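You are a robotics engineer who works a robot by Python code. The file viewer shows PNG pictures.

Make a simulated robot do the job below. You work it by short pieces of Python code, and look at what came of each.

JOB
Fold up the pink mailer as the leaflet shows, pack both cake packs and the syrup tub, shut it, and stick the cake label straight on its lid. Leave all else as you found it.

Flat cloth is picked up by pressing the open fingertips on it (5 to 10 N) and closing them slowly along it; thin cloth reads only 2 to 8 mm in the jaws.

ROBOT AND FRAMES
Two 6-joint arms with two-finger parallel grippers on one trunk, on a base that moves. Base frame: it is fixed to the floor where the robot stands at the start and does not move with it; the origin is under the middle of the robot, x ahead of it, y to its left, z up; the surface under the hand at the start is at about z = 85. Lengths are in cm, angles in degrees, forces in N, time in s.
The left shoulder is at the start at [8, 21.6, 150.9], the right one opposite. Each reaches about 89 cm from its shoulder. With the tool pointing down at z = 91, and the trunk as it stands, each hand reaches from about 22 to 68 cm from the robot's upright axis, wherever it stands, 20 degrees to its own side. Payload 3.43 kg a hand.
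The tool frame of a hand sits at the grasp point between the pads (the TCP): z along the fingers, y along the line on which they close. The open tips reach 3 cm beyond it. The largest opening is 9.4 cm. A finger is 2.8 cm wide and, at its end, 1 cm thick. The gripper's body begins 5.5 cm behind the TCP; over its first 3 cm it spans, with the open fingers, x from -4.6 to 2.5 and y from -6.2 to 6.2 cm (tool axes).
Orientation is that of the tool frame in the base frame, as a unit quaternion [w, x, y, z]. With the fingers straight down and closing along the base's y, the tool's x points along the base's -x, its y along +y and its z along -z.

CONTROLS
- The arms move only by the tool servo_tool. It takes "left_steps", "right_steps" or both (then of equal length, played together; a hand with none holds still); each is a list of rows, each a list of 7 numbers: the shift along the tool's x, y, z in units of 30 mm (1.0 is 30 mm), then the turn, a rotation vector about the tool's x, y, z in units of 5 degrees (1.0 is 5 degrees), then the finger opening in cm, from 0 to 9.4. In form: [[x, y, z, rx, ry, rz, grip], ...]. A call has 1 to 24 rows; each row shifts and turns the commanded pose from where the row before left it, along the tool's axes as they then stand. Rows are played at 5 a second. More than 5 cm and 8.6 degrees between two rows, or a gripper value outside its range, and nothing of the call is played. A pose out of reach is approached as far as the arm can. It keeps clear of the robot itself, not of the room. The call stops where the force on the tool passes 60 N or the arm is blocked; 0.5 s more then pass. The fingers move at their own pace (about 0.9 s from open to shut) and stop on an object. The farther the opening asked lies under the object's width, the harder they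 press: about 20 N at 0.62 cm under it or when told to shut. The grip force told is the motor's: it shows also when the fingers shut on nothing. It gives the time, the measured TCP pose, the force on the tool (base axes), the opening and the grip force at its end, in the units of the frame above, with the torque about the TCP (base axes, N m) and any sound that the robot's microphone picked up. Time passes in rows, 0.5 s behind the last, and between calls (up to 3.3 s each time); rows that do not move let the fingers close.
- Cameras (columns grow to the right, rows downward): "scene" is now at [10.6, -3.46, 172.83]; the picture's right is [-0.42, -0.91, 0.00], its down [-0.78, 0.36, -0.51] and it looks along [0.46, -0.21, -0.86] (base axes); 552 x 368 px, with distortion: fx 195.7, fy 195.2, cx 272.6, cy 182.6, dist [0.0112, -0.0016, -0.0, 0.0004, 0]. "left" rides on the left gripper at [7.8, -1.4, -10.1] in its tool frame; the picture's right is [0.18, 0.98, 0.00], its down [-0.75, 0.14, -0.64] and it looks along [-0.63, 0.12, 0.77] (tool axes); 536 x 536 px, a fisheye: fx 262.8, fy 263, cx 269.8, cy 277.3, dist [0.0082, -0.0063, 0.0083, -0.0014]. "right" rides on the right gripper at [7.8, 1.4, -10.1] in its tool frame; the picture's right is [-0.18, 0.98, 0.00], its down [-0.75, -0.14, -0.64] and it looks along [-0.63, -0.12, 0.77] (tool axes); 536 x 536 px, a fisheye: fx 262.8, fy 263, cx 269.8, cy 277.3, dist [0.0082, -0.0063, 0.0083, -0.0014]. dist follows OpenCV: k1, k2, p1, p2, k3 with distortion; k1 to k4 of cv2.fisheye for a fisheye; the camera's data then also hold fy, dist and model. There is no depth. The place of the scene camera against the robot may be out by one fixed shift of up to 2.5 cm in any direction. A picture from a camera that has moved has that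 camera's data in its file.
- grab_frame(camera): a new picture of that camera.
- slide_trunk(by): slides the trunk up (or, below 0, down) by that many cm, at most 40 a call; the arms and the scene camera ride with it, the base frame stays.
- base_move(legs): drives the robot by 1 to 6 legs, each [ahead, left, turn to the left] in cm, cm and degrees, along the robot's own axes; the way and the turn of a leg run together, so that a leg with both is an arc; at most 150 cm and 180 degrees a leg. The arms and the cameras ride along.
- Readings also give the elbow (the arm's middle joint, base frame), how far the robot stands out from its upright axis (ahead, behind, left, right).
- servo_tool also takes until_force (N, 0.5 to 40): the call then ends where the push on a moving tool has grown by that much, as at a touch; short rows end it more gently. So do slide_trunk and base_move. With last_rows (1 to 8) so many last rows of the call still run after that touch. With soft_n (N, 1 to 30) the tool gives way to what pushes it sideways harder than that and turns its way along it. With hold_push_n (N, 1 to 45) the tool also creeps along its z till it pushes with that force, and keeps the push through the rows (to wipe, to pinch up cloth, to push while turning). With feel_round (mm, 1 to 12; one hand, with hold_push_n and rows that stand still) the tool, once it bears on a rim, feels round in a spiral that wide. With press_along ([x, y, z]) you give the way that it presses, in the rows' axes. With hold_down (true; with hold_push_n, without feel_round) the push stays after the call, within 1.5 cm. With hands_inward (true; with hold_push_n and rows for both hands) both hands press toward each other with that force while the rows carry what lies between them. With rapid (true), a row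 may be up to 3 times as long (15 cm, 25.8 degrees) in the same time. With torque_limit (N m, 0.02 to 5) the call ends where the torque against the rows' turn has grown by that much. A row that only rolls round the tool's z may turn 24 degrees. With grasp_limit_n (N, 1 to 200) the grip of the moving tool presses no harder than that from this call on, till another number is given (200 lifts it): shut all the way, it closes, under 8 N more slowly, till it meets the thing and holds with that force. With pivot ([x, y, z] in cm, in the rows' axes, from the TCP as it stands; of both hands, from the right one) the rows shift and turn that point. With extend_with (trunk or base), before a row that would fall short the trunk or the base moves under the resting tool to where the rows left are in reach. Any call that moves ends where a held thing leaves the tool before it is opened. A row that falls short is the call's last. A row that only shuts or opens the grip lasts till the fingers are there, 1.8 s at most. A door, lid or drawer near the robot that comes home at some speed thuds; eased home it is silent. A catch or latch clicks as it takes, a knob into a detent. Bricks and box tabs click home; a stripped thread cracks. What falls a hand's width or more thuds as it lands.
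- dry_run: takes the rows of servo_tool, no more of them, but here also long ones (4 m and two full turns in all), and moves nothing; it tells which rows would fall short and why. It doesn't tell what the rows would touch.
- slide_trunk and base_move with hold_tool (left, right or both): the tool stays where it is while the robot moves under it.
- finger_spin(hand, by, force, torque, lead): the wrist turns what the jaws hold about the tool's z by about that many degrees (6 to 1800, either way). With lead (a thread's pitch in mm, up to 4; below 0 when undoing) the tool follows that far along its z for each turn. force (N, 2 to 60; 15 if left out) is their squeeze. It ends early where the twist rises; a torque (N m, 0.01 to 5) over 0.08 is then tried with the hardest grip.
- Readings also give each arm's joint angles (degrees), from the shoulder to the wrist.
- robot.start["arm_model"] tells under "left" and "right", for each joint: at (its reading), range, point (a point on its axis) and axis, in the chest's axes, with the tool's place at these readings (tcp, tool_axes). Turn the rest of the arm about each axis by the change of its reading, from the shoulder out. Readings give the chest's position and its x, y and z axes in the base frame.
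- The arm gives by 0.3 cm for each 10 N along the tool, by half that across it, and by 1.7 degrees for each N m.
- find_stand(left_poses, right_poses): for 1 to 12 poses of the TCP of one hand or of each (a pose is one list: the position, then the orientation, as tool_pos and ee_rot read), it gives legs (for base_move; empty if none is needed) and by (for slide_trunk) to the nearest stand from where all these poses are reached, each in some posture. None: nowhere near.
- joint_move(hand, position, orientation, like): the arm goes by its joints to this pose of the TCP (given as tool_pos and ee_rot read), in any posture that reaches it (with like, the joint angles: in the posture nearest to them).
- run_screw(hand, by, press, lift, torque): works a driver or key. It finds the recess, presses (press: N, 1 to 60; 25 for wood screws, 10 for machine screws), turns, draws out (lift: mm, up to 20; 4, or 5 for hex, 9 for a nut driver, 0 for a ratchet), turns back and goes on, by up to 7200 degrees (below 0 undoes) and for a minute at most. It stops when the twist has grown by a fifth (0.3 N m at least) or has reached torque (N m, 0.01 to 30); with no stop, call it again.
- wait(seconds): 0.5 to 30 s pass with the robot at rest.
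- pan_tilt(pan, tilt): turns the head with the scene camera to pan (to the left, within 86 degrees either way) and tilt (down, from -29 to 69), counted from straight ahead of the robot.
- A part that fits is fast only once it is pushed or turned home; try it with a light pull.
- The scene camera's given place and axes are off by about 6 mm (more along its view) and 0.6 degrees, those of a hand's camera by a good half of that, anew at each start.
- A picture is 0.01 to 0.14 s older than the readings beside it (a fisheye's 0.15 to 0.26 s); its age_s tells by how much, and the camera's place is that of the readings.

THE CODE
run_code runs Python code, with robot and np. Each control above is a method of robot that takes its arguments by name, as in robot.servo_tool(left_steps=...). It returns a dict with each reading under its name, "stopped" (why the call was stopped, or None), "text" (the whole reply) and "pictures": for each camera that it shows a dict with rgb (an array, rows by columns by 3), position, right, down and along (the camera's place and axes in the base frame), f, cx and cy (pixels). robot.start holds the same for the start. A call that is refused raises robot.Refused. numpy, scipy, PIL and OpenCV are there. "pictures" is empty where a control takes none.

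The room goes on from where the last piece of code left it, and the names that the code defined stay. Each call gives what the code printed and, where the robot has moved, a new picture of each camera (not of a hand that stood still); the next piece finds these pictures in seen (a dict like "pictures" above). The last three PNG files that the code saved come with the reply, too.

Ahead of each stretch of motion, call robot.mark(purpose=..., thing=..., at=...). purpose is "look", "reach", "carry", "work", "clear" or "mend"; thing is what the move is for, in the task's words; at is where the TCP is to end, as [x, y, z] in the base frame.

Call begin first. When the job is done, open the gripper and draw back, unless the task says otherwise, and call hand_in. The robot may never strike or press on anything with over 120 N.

Request:
begin()

```text
The code runs in /workdir/runs/start0.
time: 0.0
left_tool_pos: [53.13, 3.18, 105.83]
left_ee_rot: [-0.001, -0.001, 1.0, 0.0]
left_ft_force: [0.0, -0.1, -0.6]
left_moment: [0.01, 0.03, -0.03]
left_width: 9.39
left_gripper_force: 0.1
left_joint angles: [-22.2, 23.0, 0.0, 87.0, 0.0, -110.0, 22.2]
left_elbow: [24.15, 15.01, 119.09]
right_tool_pos: [34.61, -39.34, 103.48]
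right_ee_rot: [0.0, 0.0, 1.0, 0.001]
right_ft_force: [-0.5, 0.5, -0.1]
right_moment: [0.02, 0.0, -0.03]
right_width: 9.42
right_gripper_force: 0.1
right_joint angles: [33.7, -3.4, 0.0, 117.5, 0.0, -114.1, -33.7]
right_elbow: [9.23, -22.12, 114.56]
trunk travel left (down, up): [-84.0, 0.0]
robot x, y, heading: [0.16, 0.05, 0.0]
stands out: [58.0, 33.2, 30.7, 45.6]
chest position: [0.12, 0.02, 150.84]
chest axes: [[1.0, 0.0, -0.0002], [0.0, 1.0, 0.0001], [0.0002, -0.0001, 1.0]]
head pan, tilt: [-24.5, 59.3]
at 0 s; pictures: scene, right, left
```

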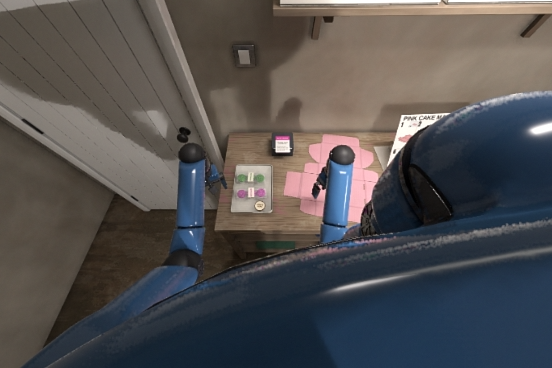

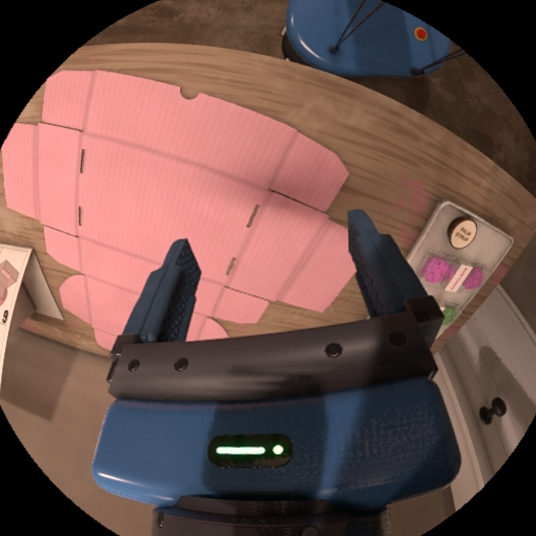

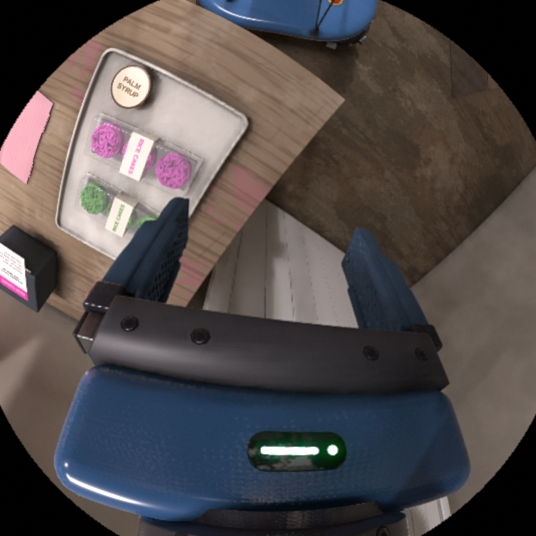

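```python
from PIL import Image
import cv2, json
s = robot.start
print(s.keys())
for k,v in s.items():
    if k not in ('pictures','text'):
        print(k, v)
for c,p in s['pictures'].items():
    print(c, {k:(v if k!='rgb' else v.shape) for k,v in p.items()})
def up(rgb, box=None, k=3, name='a.png'):
    im = Image.fromarray(rgb)
    if box: im = im.crop(box)
    im = im.resize((int(im.width*k), int(im.height*k)), Image.LANCZOS)
    im.save(name)
up(s['pictures']['scene']['rgb'], (200,90,480,270), 5, 'a.png')
up(s['pictures']['right']['rgb'], None, 2.2, 'b.png')
up(s['pictures']['left']['rgb'], None, 2.2, 'c.png')
```

```text
dict_keys(['stopped', 'text', 'time', 'left_tool_pos', 'left_ee_rot', 'left_ft_force', 'left_moment', 'left_width', 'left_gripper_force', 'left_joint angles', 'left_elbow', 'right_tool_pos', 'right_ee_rot', 'right_ft_force', 'right_moment', 'right_width', 'right_gripper_force', 'right_joint angles', 'right_elbow', 'trunk travel left (down, up)', 'robot x, y, heading', 'stands out', 'chest position', 'chest axes', 'head pan, tilt', 'pictures', 'arm_model'])
stopped None
time 0.0
left_tool_pos [53.13, 3.18, 105.83]
left_ee_rot [-0.001, -0.001, 1.0, 0.0]
left_ft_force [0.0, -0.1, -0.6]
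left_moment [0.01, 0.03, -0.03]
left_width 9.39
left_gripper_force 0.1
left_joint angles [-22.2, 23.0, 0.0, 87.0, 0.0, -110.0, 22.2]
left_elbow [24.15, 15.01, 119.09]
right_tool_pos [34.61, -39.34, 103.48]
right_ee_rot [0.0, 0.0, 1.0, 0.001]
right_ft_force [-0.5, 0.5, -0.1]
right_moment [0.02, 0.0, -0.03]
right_width 9.42
right_gripper_force 0.1
right_joint angles [33.7, -3.4, 0.0, 117.5, 0.0, -114.1, -33.7]
right_elbow [9.23, -22.12, 114.56]
trunk travel left (down, up) [-84.0, 0.0]
robot x, y, heading [0.16, 0.05, 0.0]
stands out [58.0, 33.2, 30.7, 45.6]
chest position [0.12, 0.02, 150.84]
chest axes [[1.0, 0.0, -0.0002], [0.0, 1.0, 0.0001], [0.0002, -0.0001, 1.0]]
head pan, tilt [-24.5, 59.3]
arm_model {'left': {'at': [-22.16, 22.97, 0.0, 87.04, 0.0, -110.01, 22.16], 'range': [[-107.0, 107.0], [-66.0, 124.0], [0.0, 0.0], [2.0, 147.0], [-164.0, 164.0], [-115.0, 115.0], [-172.0, 172.0]], 'point': [[7.97, 21.57, 10.21], [7.97, 21.57, 0.02], [11.9, 19.97, -9.99], [24.23, 14.95, -31.9], [34.25, 10.87, -31.9], [53.04, 3.22, -24.51], [53.04, 3.22, -31.51]], 'axis': [[-0.0002, 0.0001, 1.0], [-0.3772, -0.9261, 0.0], [0.0, 0.0, 0.0], [-0.3772, -0.9261, 0.0], [-0.8701, 0.3544, -0.3424], [-0.3772, -0.9261, 0.0], [-0.0001, 0.0, 1.0]], 'slides': [False, False, False, False, False, False, False], 'tcp': [53.04, 3.22, -45.01], 'tool_axes': [[-1.0, 0.0, -0.0001], [0.0, 1.0, 0.0], [0.0001, 0.0, -1.0]]}, 'right': {'at': [33.72, -3.38, 0.0, 117.48, -0.02, -114.09, -33.74], 'range': [[-107.0, 107.0], [-66.0, 124.0], [0.0, 0.0], [2.0, 147.0], [-164.0, 164.0], [-115.0, 115.0], [-172.0, 172.0]], 'point': [[7.97, -21.55, 10.21], [7.97, -21.55, 0.02], [7.44, -21.2, -10.83], [9.27, -22.42, -36.37], [18.25, -28.41, -35.6], [34.64, -39.35, -26.78], [34.64, -39.35, -33.78]], 'axis': [[0.0002, -0.0001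, -1.0], [-0.5551, -0.8318, 0.0], [0.0, 0.0, 0.0], [-0.5551, -0.8318, 0.0], [0.7592, -0.5067, 0.4085], [-0.5552, -0.8317, 0.0002], [0.0001, -0.0003, -1.0]], 'slides': [False, False, False, False, False, False, False], 'tcp': [34.64, -39.36, -47.28], 'tool_axes': [[-1.0, -0.0002, -0.0001], [-0.0002, 1.0, -0.0003], [0.0001, -0.0003, -1.0]]}}
scene {'position': array([ 10.6 ,  -3.46, 172.83]), 'right': array([-0.4151, -0.9098,  0.    ]), 'down': array([-0.7826,  0.3571, -0.5099]), 'along': array([ 0.4639, -0.2117, -0.8602]), 'f': 195.7, 'cx': 272.6, 'cy': 182.6, 'fy': 195.2, 'dist': array([ 0.0112, -0.0016, -0.    ,  0.0004,  0.    ]), 'model': 'radial', 'age_s': 0.054, 'rgb': (368, 552, 3)}
right {'position': array([ 26.9 , -38.02, 113.56]), 'right': array([1.842e-01, 9.828e-01, 3.000e-04]), 'down': array([ 0.7538, -0.1415,  0.6416]), 'along': array([ 0.6307, -0.118 , -0.767 ]), 'f': 262.8, 'cx': 269.8, 'cy': 277.3, 'fy': 263.0, 'dist': array([ 0.0082, -0.0063,  0.0083, -0.0014]), 'model': 'fisheye', 'age_s': 0.19, 'rgb': (536, 536, 3)}
left {'position': array([ 45.28,   1.75, 115.98]), 'right': array([-0.186 ,  0.9826, -0.    ]), 'down': array([0.7534, 0.1426, 0.642 ]), 'along': array([ 0.6308,  0.1194, -0.7666]), 'f': 262.8, 'cx': 269.8, 'cy': 277.3, 'fy': 263.0, 'dist': array([ 0.0082, -0.0063,  0.0083, -0.0014]), 'model': 'fisheye', 'age_s': 0.214, 'rgb': (536, 536, 3)}
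at 0 s; pictures: a.png, b.png, c.png
```

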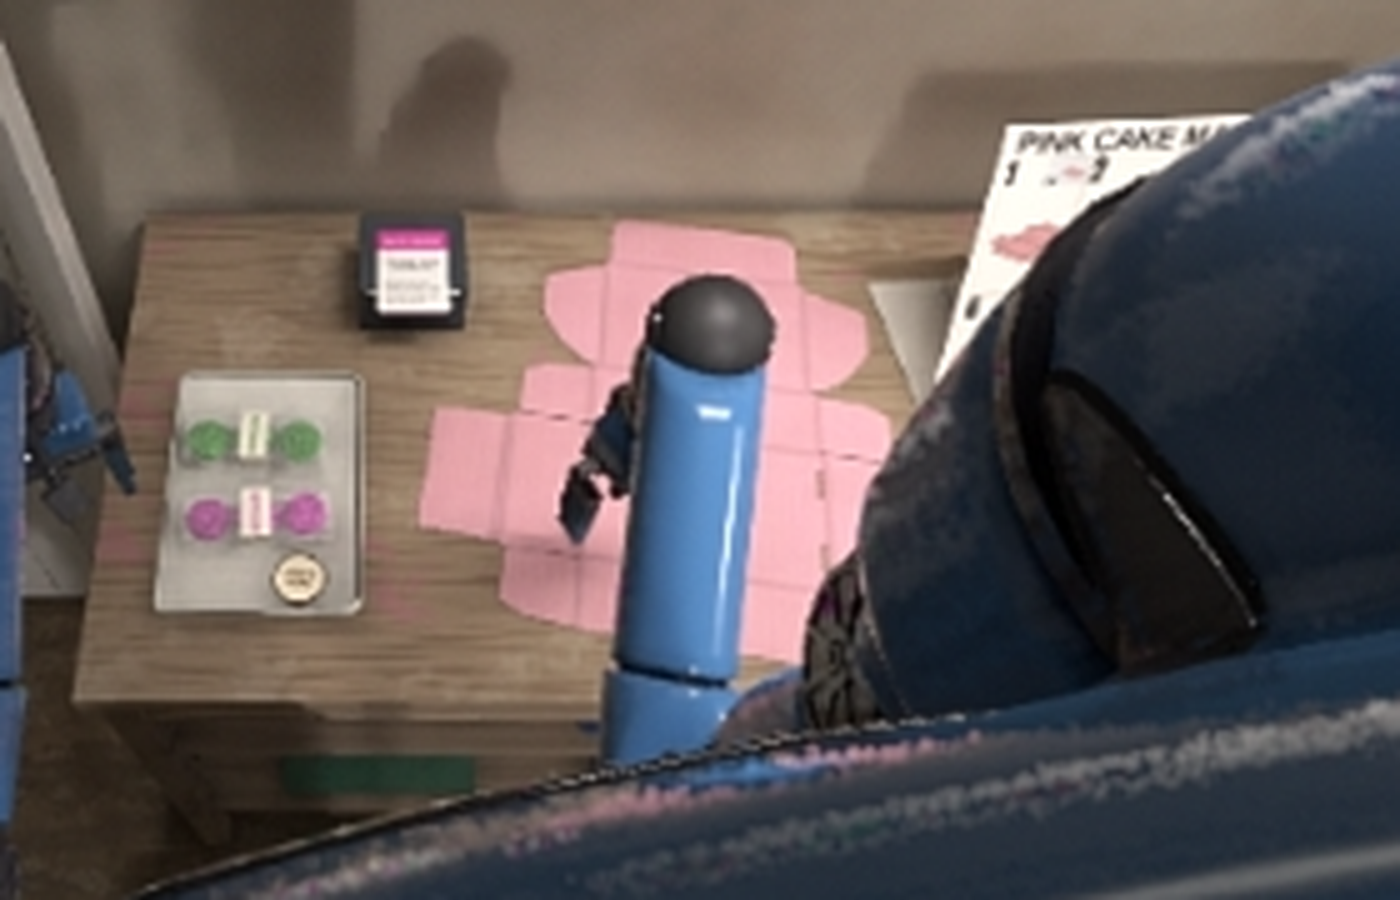

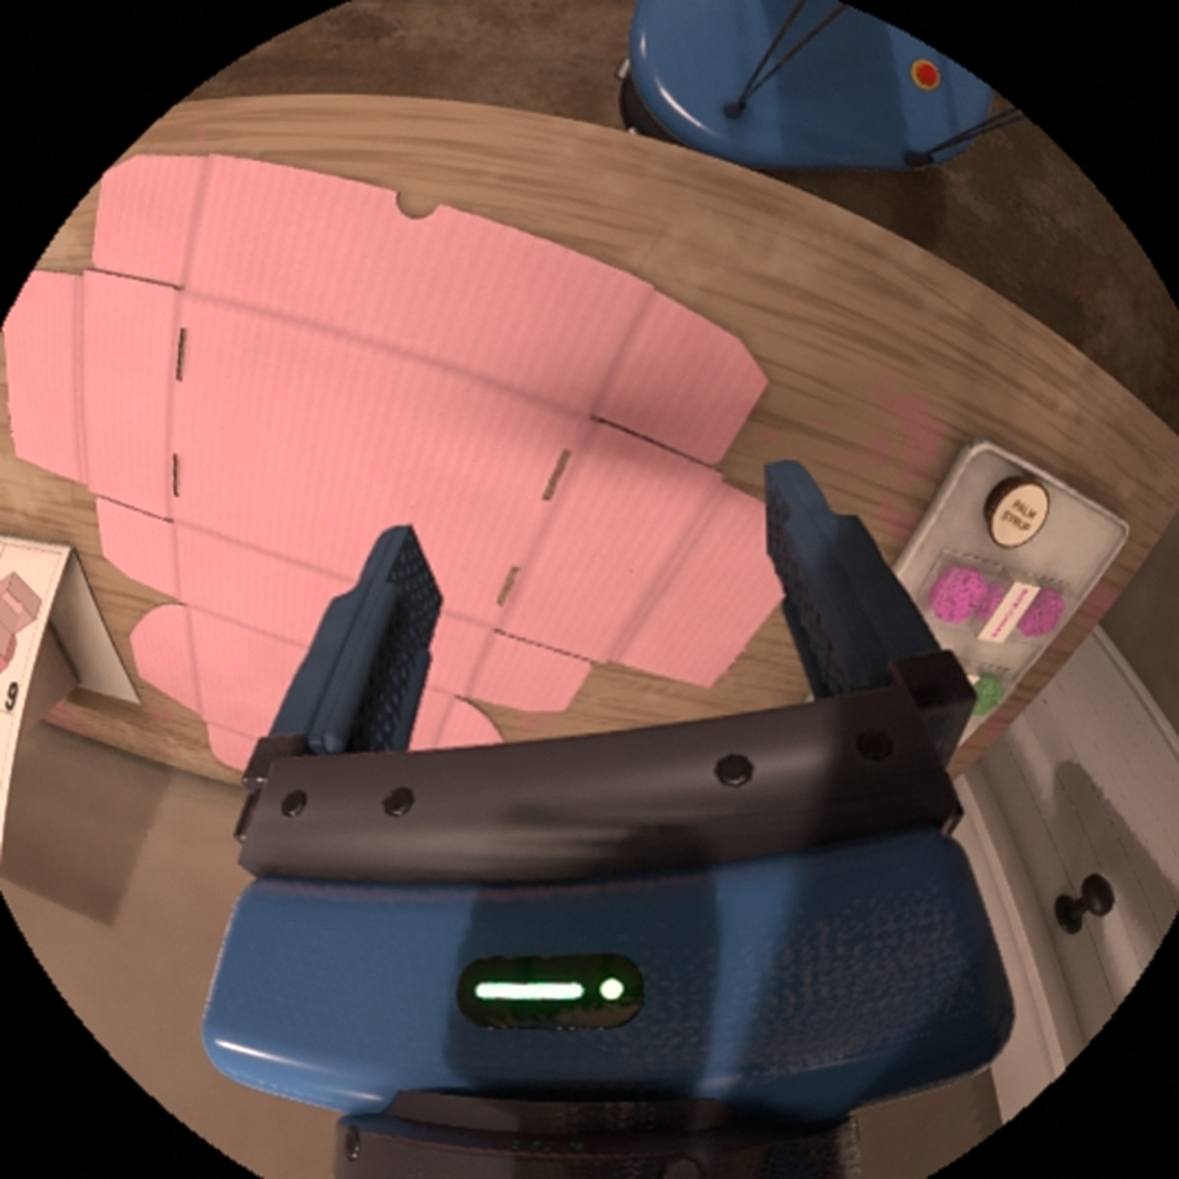

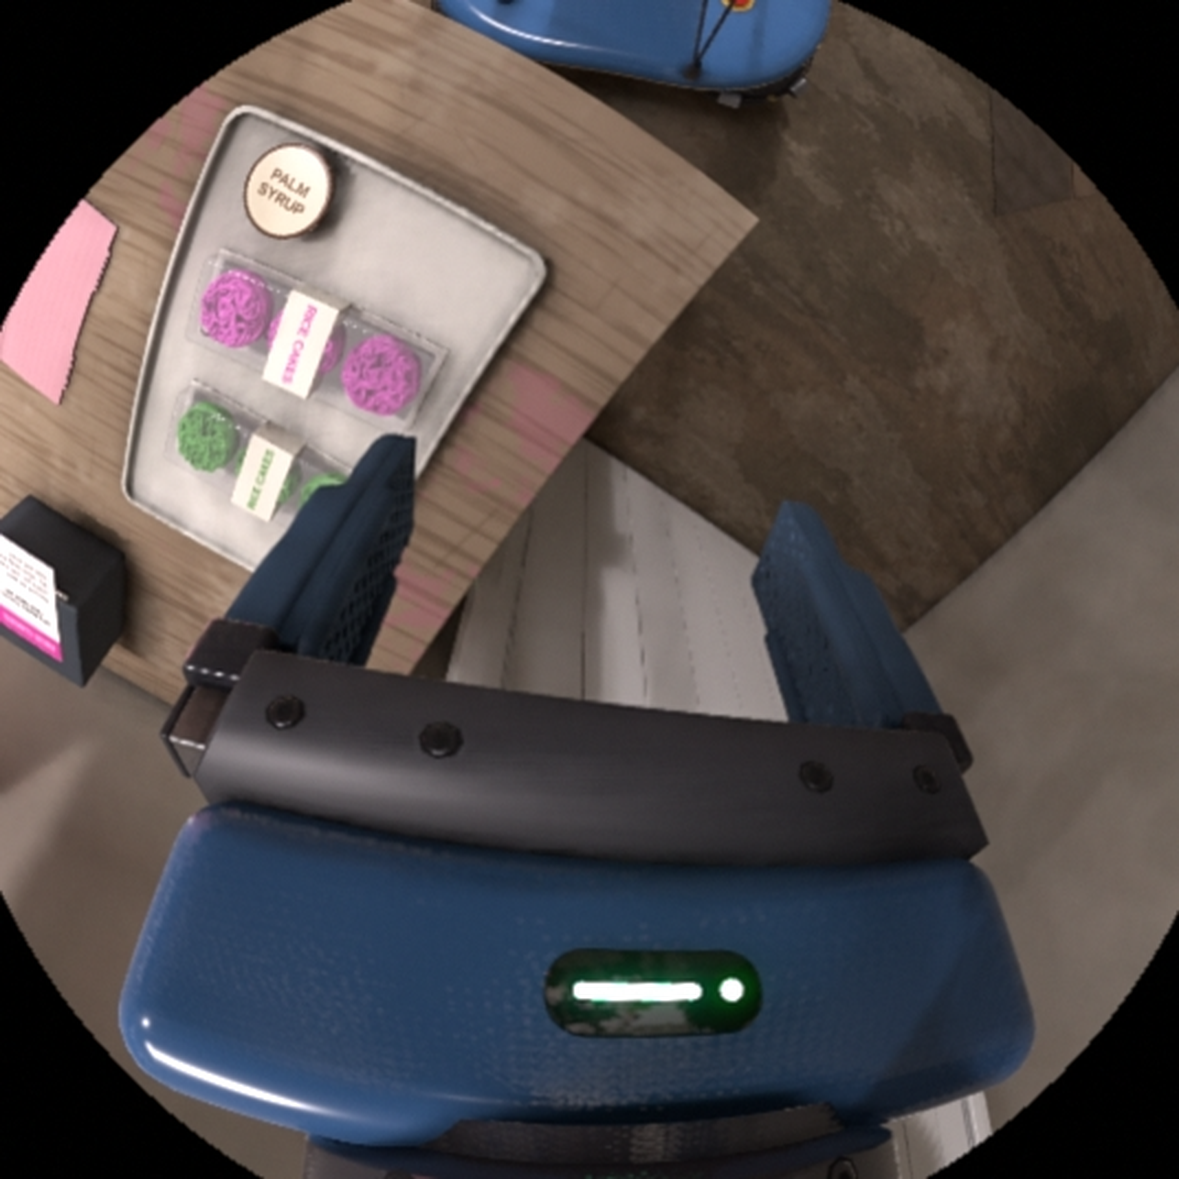

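```python
open('lib.py','w').write('''
import numpy as np, cv2
from PIL import Image, ImageDraw
from scipy.spatial.transform import Rotation as Rot
def camR(p): 
    R=np.array([p['right'],p['down'],p['along']],float)
    u,_,vt=np.linalg.svd(R); return u@vt
def proj(p,P):
    P=np.asarray(P,float); sh=P.shape[:-1]; P=P.reshape(-1,3)
    X=(P-np.asarray(p['position']))@camR(p).T
    d=p['dist']
    if p['model']=='fisheye':
        r=np.hypot(X[:,0],X[:,1])+1e-12; th=np.arctan2(r,X[:,2])
        td=th*(1+d[0]*th**2+d[1]*th**4+d[2]*th**6+d[3]*th**8)
        x=X[:,0]/r*td; y=X[:,1]/r*td
    else:
        z=np.maximum(X[:,2],1e-3)
        a=X[:,0]/z;b=X[:,1]/z;r2=np.minimum(a*a+b*b,6)
        k=1+d[0]*r2+d[1]*r2**2+d[4]*r2**3
        x=a*k+2*d[2]*a*b+d[3]*(r2+2*a*a); y=b*k+d[2]*(r2+2*b*b)+2*d[3]*a*b
    return np.stack([p['f']*x+p['cx'],p['fy']*y+p['cy']],-1).reshape(sh+(2,))
def ray(p,uv):
    u,v=uv; x=(u-p['cx'])/p['f']; y=(v-p['cy'])/p['fy']; d=p['dist']
    if p['model']=='fisheye':
        td=np.hypot(x,y)+1e-12; th=td
        for _ in range(20): th=td/(1+d[0]*th**2+d[1]*th**4+d[2]*th**6+d[3]*th**8)
        X=np.array([x/td*np.sin(th),y/td*np.sin(th),np.cos(th)])
    else:
        a,b=x,y
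        for _ in range(20):
            r2=a*a+b*b;k=1+d[0]*r2+d[1]*r2**2+d[4]*r2**3
            a=(x-(2*d[2]*a*b+d[3]*(r2+2*a*a)))/k; b=(y-(d[2]*(r2+2*b*b)+2*d[3]*a*b))/k
        X=np.array([a,b,1.]);X/=np.linalg.norm(X)
    return camR(p).T@X
def onz(p,uv,z):
    r=ray(p,uv);o=np.asarray(p['position']);return o+r*(z-o[2])/r[2]
def onplane(p,uv,p0,n):
    r=ray(p,uv);o=np.asarray(p['position']);return o+r*np.dot(np.asarray(p0)-o,n)/np.dot(r,n)
def tri(obs):
    A=np.zeros((3,3));b=np.zeros(3)
    for p,uv in obs:
        r=ray(p,uv);M=np.eye(3)-np.outer(r,r);A+=M;b+=M@np.asarray(p['position'])
    X=np.linalg.solve(A,b)
    return X,[float(np.linalg.norm(np.cross(X-np.asarray(p['position']),ray(p,uv)))) for p,uv in obs]
def planeview(p,o,eu,ev,ur,vr,k=20,grid=0,interp=cv2.INTER_CUBIC):
    """image columns along eu from ur[0]..ur[1], rows along ev from vr[0]..vr[1]"""
    us=np.linspace(ur[0],ur[1],int(abs(ur[1]-ur[0])*k)+1);vs=np.linspace(vr[0],vr[1],int(abs(vr[1]-vr[0])*k)+1)
    U,V=np.meshgrid(us,vs)
    P=np.asarray(o)+U[...,None]*np.asarray(eu)+V[...,None]*np.asarray(ev)
    m=proj(p,P).astype(np.float32)
    im=Image.fromarray(cv2.remap(p['rgb'],m[...,0],m[...,1],interp))
    if grid:
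        d=ImageDraw.Draw(im,'RGBA')
        for u in np.arange(np.ceil(min(ur)/grid)*grid,max(ur)+1e-6,grid):
            x=abs(u-ur[0])*k; d.line([(x,0),(x,im.height)],fill=(0,255,255,70)); d.text((x+2,2),'%g'%u,fill=(255,255,0,255))
        for v in np.arange(np.ceil(min(vr)/grid)*grid,max(vr)+1e-6,grid):
            y=abs(v-vr[0])*k; d.line([(0,y),(im.width,y)],fill=(0,255,255,70)); d.text((2,y+2),'%g'%v,fill=(255,255,0,255))
    return im
def up(rgb, box=None, k=3, name='a.png'):
    im = Image.fromarray(rgb)
    if box: im = im.crop(box)
    im = im.resize((int(im.width*k), int(im.height*k)), Image.LANCZOS)
    im.save(name); return im
def q2R(q): return Rot.from_quat([q[1],q[2],q[3],q[0]]).as_matrix()
def R2q(R):
    x,y,z,w=Rot.from_matrix(R).as_quat(); return [float(w),float(x),float(y),float(z)]
''')
exec(open('lib.py').read())
P0=s['pictures']
# table front edge from right cam
for uv in [(100,44),(200,47),(300,68),(400,102),(500,165)]:
    print(onz(P0['right'],uv,85))
for uv in [(200,0),(344,99),(266,199),(187,305)]:
    print('L',onz(P0['left'],uv,85))
for uv in [(215,229.5),(229,133),(300,233),(390,132.5)]:
    print('S',onz(P0['scene'],uv,85))
print(tri([(P0['left'],(131,86)),(P0['right'],(463,233)),(P0['scene'],(259.6,205.6))]))
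```

```text
[ 15.01575635 -54.2961531   85.        ]
[ 20.21153516 -43.71981914  85.        ]
[ 24.67023235 -34.58273565  85.        ]
[ 28.90900672 -24.19572801  85.        ]
[36.4340955  -7.55439425 85.        ]
L [35.00593386 -7.62072552 85.        ]
L [43.90102256  9.8690596  85.        ]
L [58.22355573  3.71276626 85.        ]
L [79.70186238 -6.53201377 85.        ]
S [46.19066872  9.18507355 85.        ]
S [101.33326826 -15.45516751  85.        ]
S [ 28.66732553 -25.31611153  85.        ]
S [  60.65810989 -105.22855484   85.        ]
(array([ 46.38065338, -13.65541736,  87.0415322 ]), [0.9372805246580888, 0.5728469619751473, 1.3229744520575015])
at 0 s; pictures: none, as the robot has not moved
```

```python
th=np.radians(-24.3)
EU=np.array([np.cos(th),np.sin(th),0]);EV=np.array([-np.sin(th),np.cos(th),0])
planeview(P0['right'],[0,0,85.2],EV,EU,(0,-70),(100,30),k=16,grid=5).save('a.png')
planeview(P0['scene'],[0,0,85.2],EV,EU,(35,-70),(100,30),k=12,grid=5).save('b.png')
planeview(P0['left'],[0,0,85.2],EV,EU,(35,-20),(100,30),k=14,grid=5).save('c.png')
```

```text
at 0 s; pictures: a.png, b.png, c.png
```

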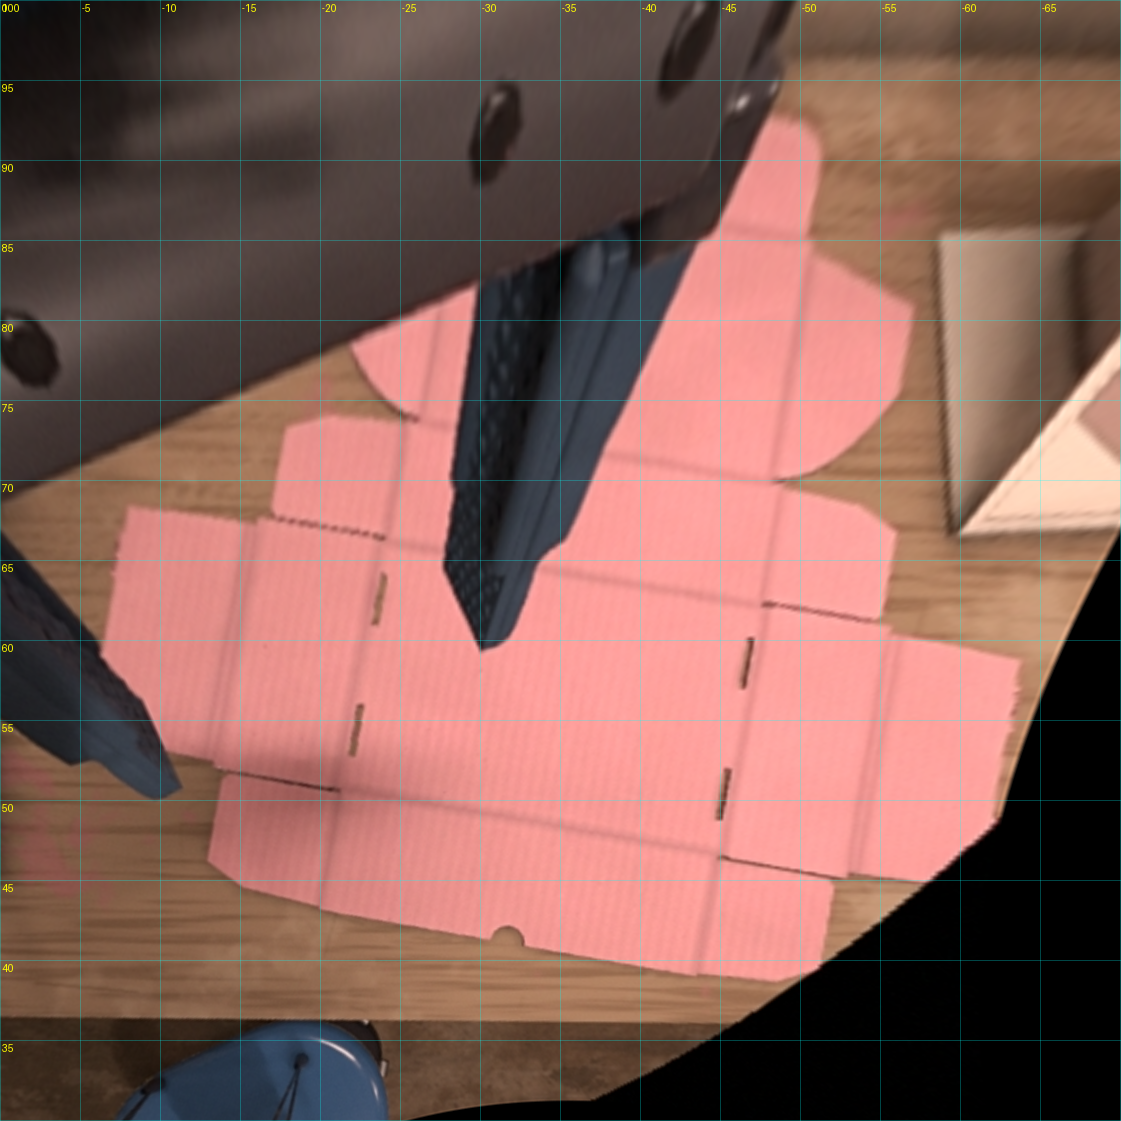

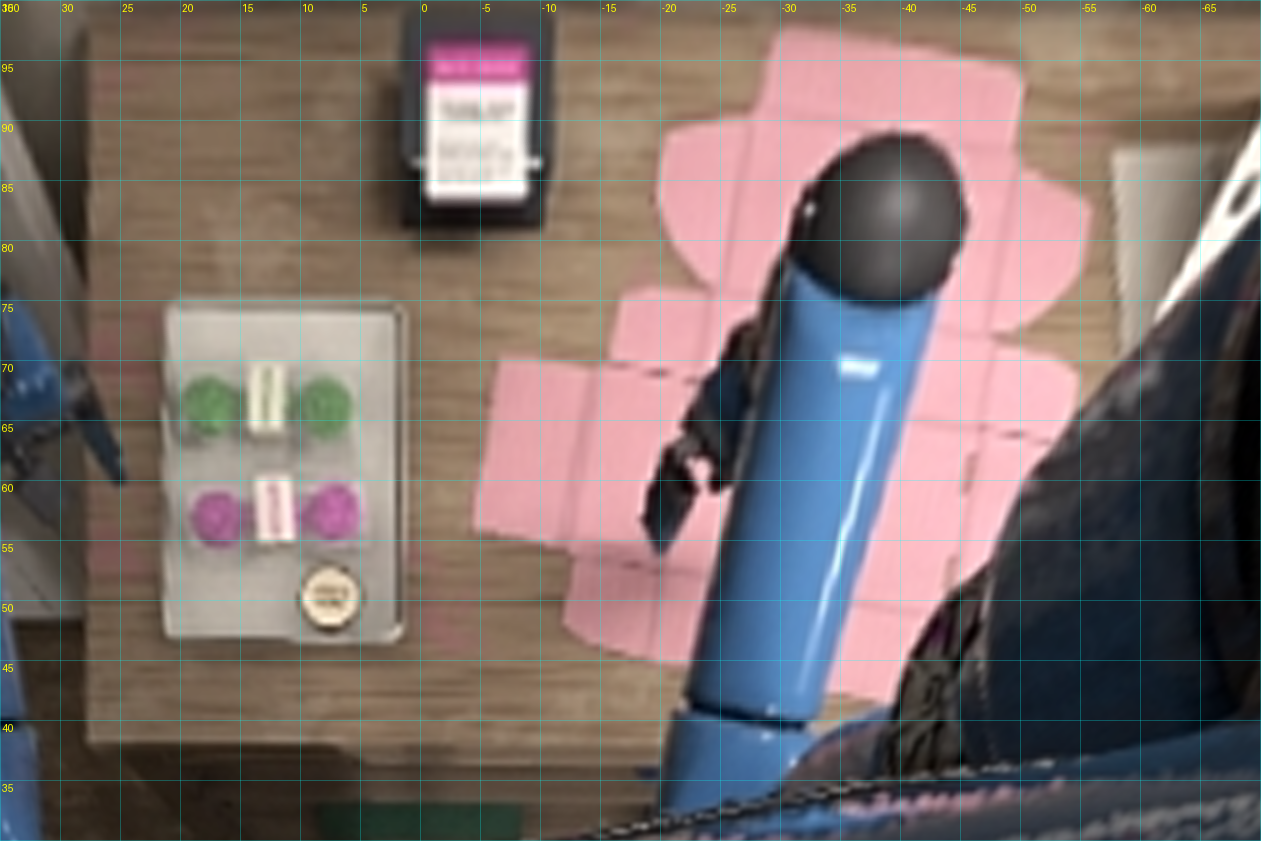

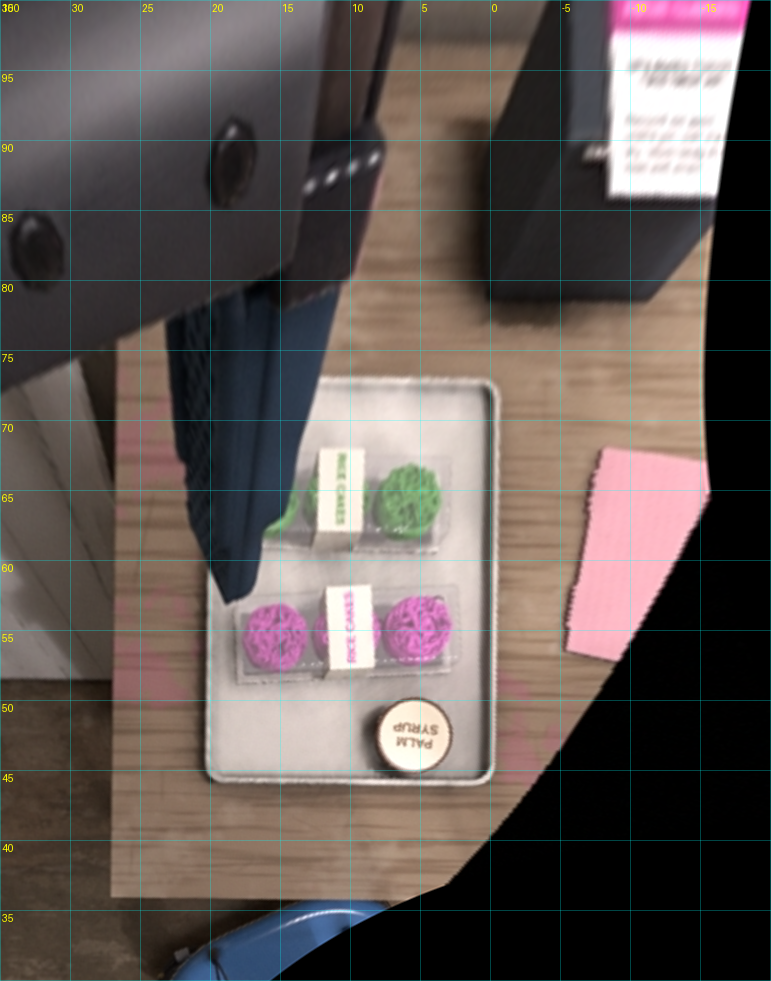

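```python
print(tri([(P0['right'],(420.5,34)),(P0['left'],(336,0))]))
print(tri([(P0['right'],(417,72)),(P0['left'],(316,33))]))
for uv in [(290,30),(300,55),(330,72),(380,76),(420,75),(445,55)]:
    print(onz(P0['right'],uv,25))
up(P0['right']['rgb'],(260,0,480,110),5,'a.png')
up(P0['scene']['rgb'],None,2.5,'b.png')
up(P0['right']['rgb'],(0,220,110,440),5,'c.png')
```

```text
(array([ 7.8874144 , 15.10846208, 25.16137388]), [0.2792282334561777, 0.2792282334561904])
(array([22.02677072, 11.41224678, 26.59341903]), [0.20503602423090345, 0.2050360242309046])
[  6.84224051 -28.13372422  25.        ]
[ 15.66547132 -26.63294988  25.        ]
[ 22.25084586 -18.27577048  25.        ]
[24.11511039 -1.76832271 25.        ]
[23.12041418 13.31738183 25.        ]
[14.66041995 24.39017609 25.        ]
at 0 s; pictures: a.png, b.png, c.png
```

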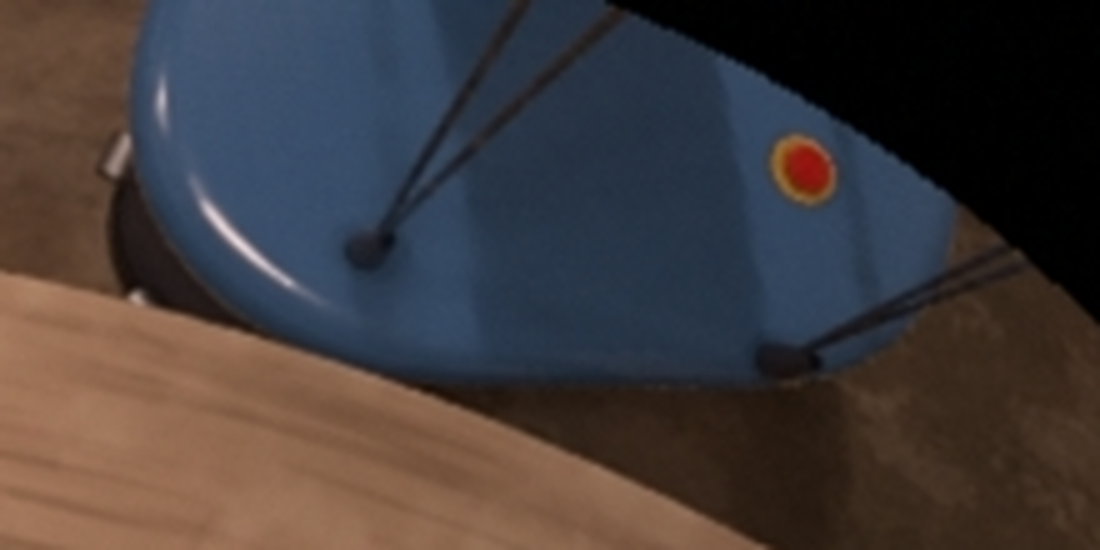

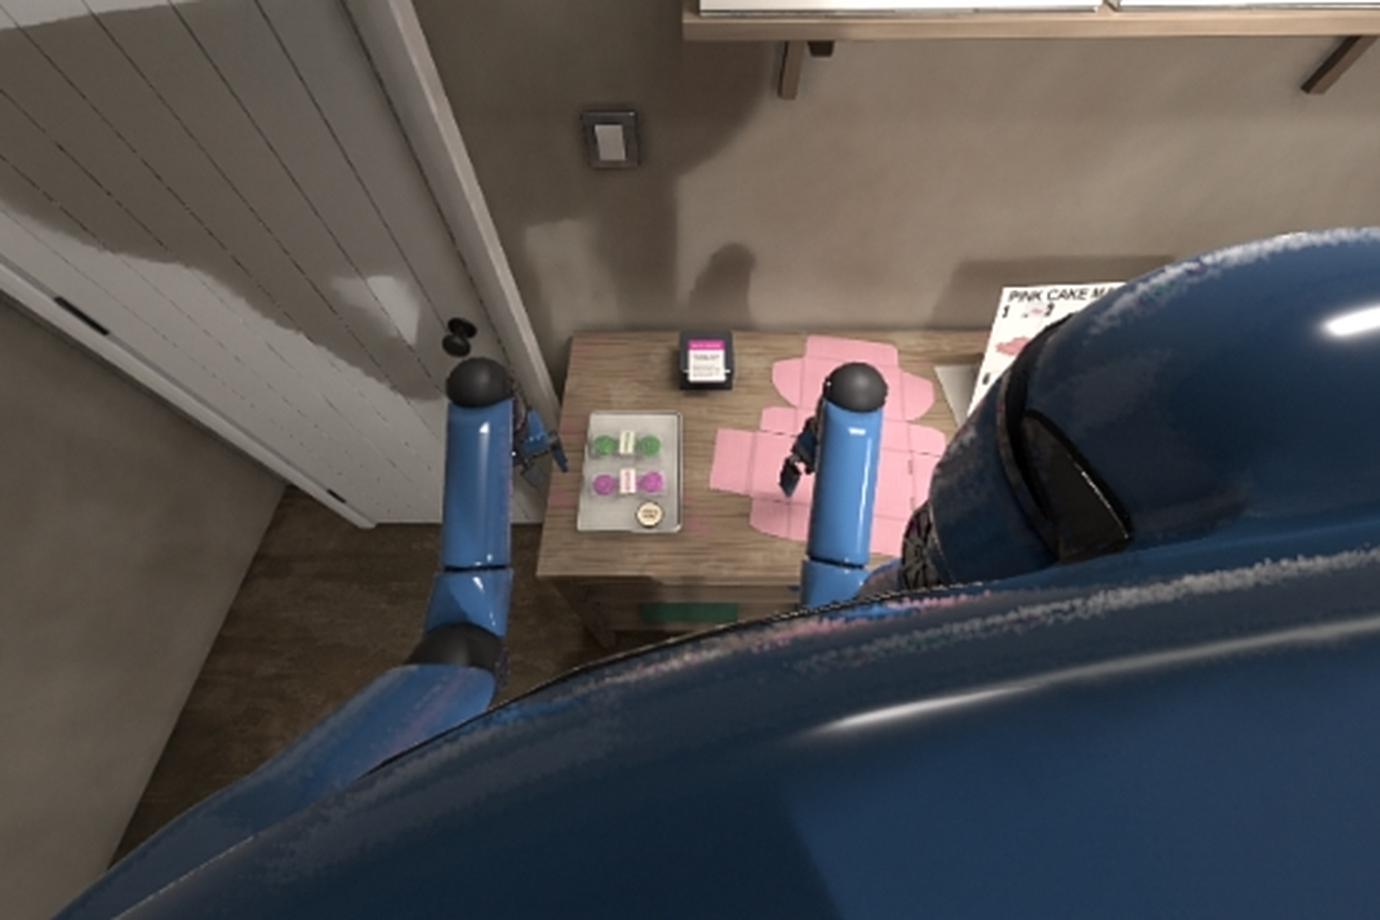

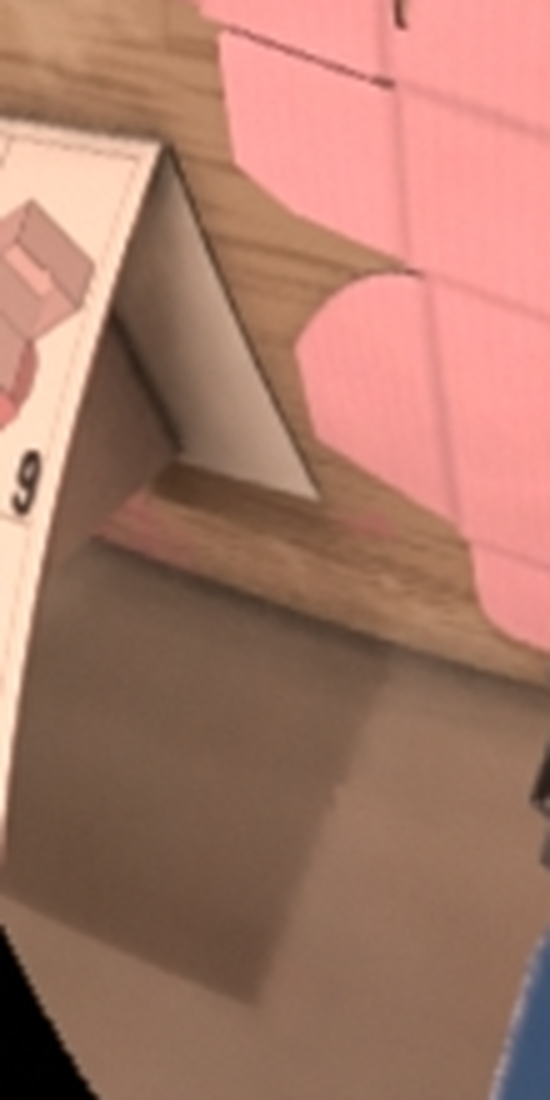

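```python
def T2B(u,v,z=0): return u*EU+v*EV+np.array([0,0,z])
def B2T(P): P=np.asarray(P); return np.array([P@EU,P@EV,P[2]])
def leg_to(cur,x,y,h):
    x0,y0,h0=cur; a=np.radians(h0); d=np.array([[np.cos(a),np.sin(a)],[-np.sin(a),np.cos(a)]])@np.array([x-x0,y-y0])
    f=np.radians(h-h0)
    if abs(f)>1e-4:
        V=np.array([[np.sin(f)/f,-(1-np.cos(f))/f],[(1-np.cos(f))/f,np.sin(f)/f]]); d=np.linalg.solve(V,d)
    return [float(d[0]),float(d[1]),float(h-h0)]
tgt=T2B(2,-33)
leg=leg_to(s['robot x, y, heading'],tgt[0],tgt[1],-24.3);print(leg,tgt)
robot.mark(purpose='reach',thing='pink mailer',at=T2B(55,-30,105.8).tolist())
r=robot.base_move(legs=[leg]);print(r['text'])
```

```text
[-5.174958409571498, -33.01115095000946, -24.3] [-11.75716728 -30.89933685   0.        ]
time: 2.9
left_tool_pos: [37.87, -49.95, 105.77]
left_ee_rot: [-0.001, 0.212, 0.977, -0.001]
left_ft_force: [0.4, 0.6, 1.0]
left_moment: [-0.02, 0.0, -0.01]
left_width: 9.39
left_gripper_force: 0.0
left_joint angles: [-22.2, 23.0, 0.0, 87.0, 0.0, -110.0, 22.2]
left_elbow: [16.31, -27.33, 118.72]
right_tool_pos: [3.45, -81.05, 103.59]
right_ee_rot: [-0.001, 0.212, 0.977, -0.001]
right_ft_force: [0.0, 0.2, 0.3]
right_moment: [-0.01, 0.04, 0.01]
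right_width: 9.42
right_gripper_force: 0.1
right_joint angles: [33.7, -3.3, 0.0, 117.4, 0.0, -114.1, -33.7]
right_elbow: [-12.96, -55.34, 114.36]
trunk travel left (down, up): [-84.0, 0.0]
robot x, y, heading: [-11.51, -31.26, -24.3]
stands out: [58.0, 38.4, 34.5, 45.4]
chest position: [-11.8, -30.87, 150.86]
chest axes: [[0.9102, -0.4143, -0.0003], [0.4143, 0.9102, -0.0016], [0.0009, 0.0013, 1.0]]
head pan, tilt: [-24.5, 59.3]
at 3 s; pictures: scene, right, left
```

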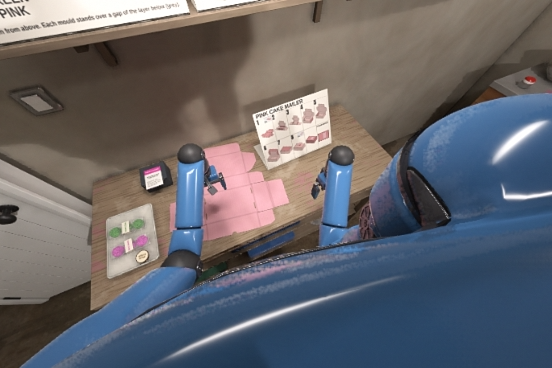

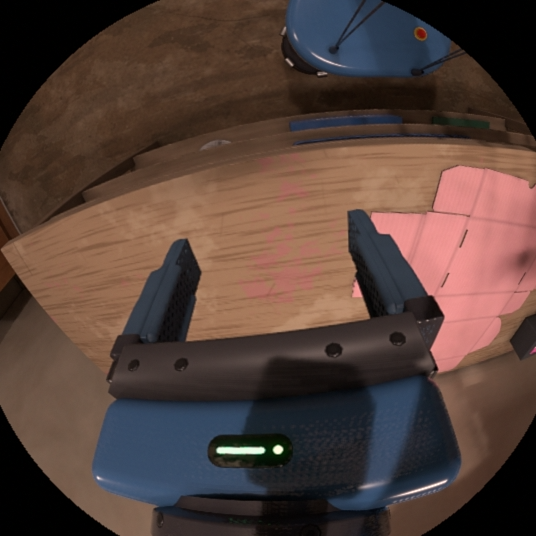

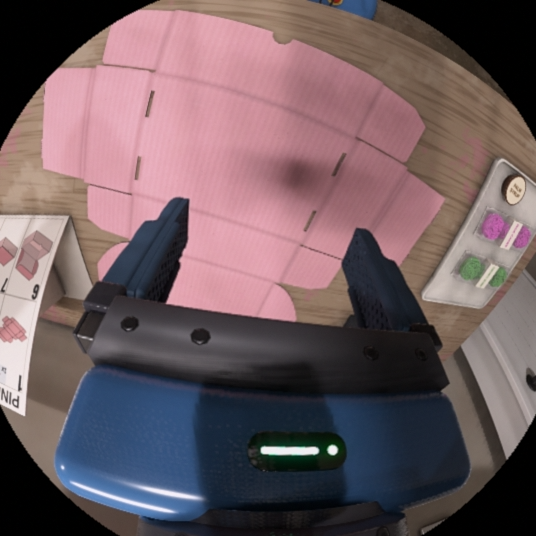

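```python
P1=dict(seen)
up(P1['scene']['rgb'],(240,80,345,180),11,'a.png')
up(P1['left']['rgb'],(0,205,100,425),5,'b.png')
planeview(P1['left'],[0,0,85.2],EV,EU,(5,-70),(100,30),k=16,grid=5).save('c.png')
```

```text
at 3 s; pictures: a.png, b.png, c.png
```

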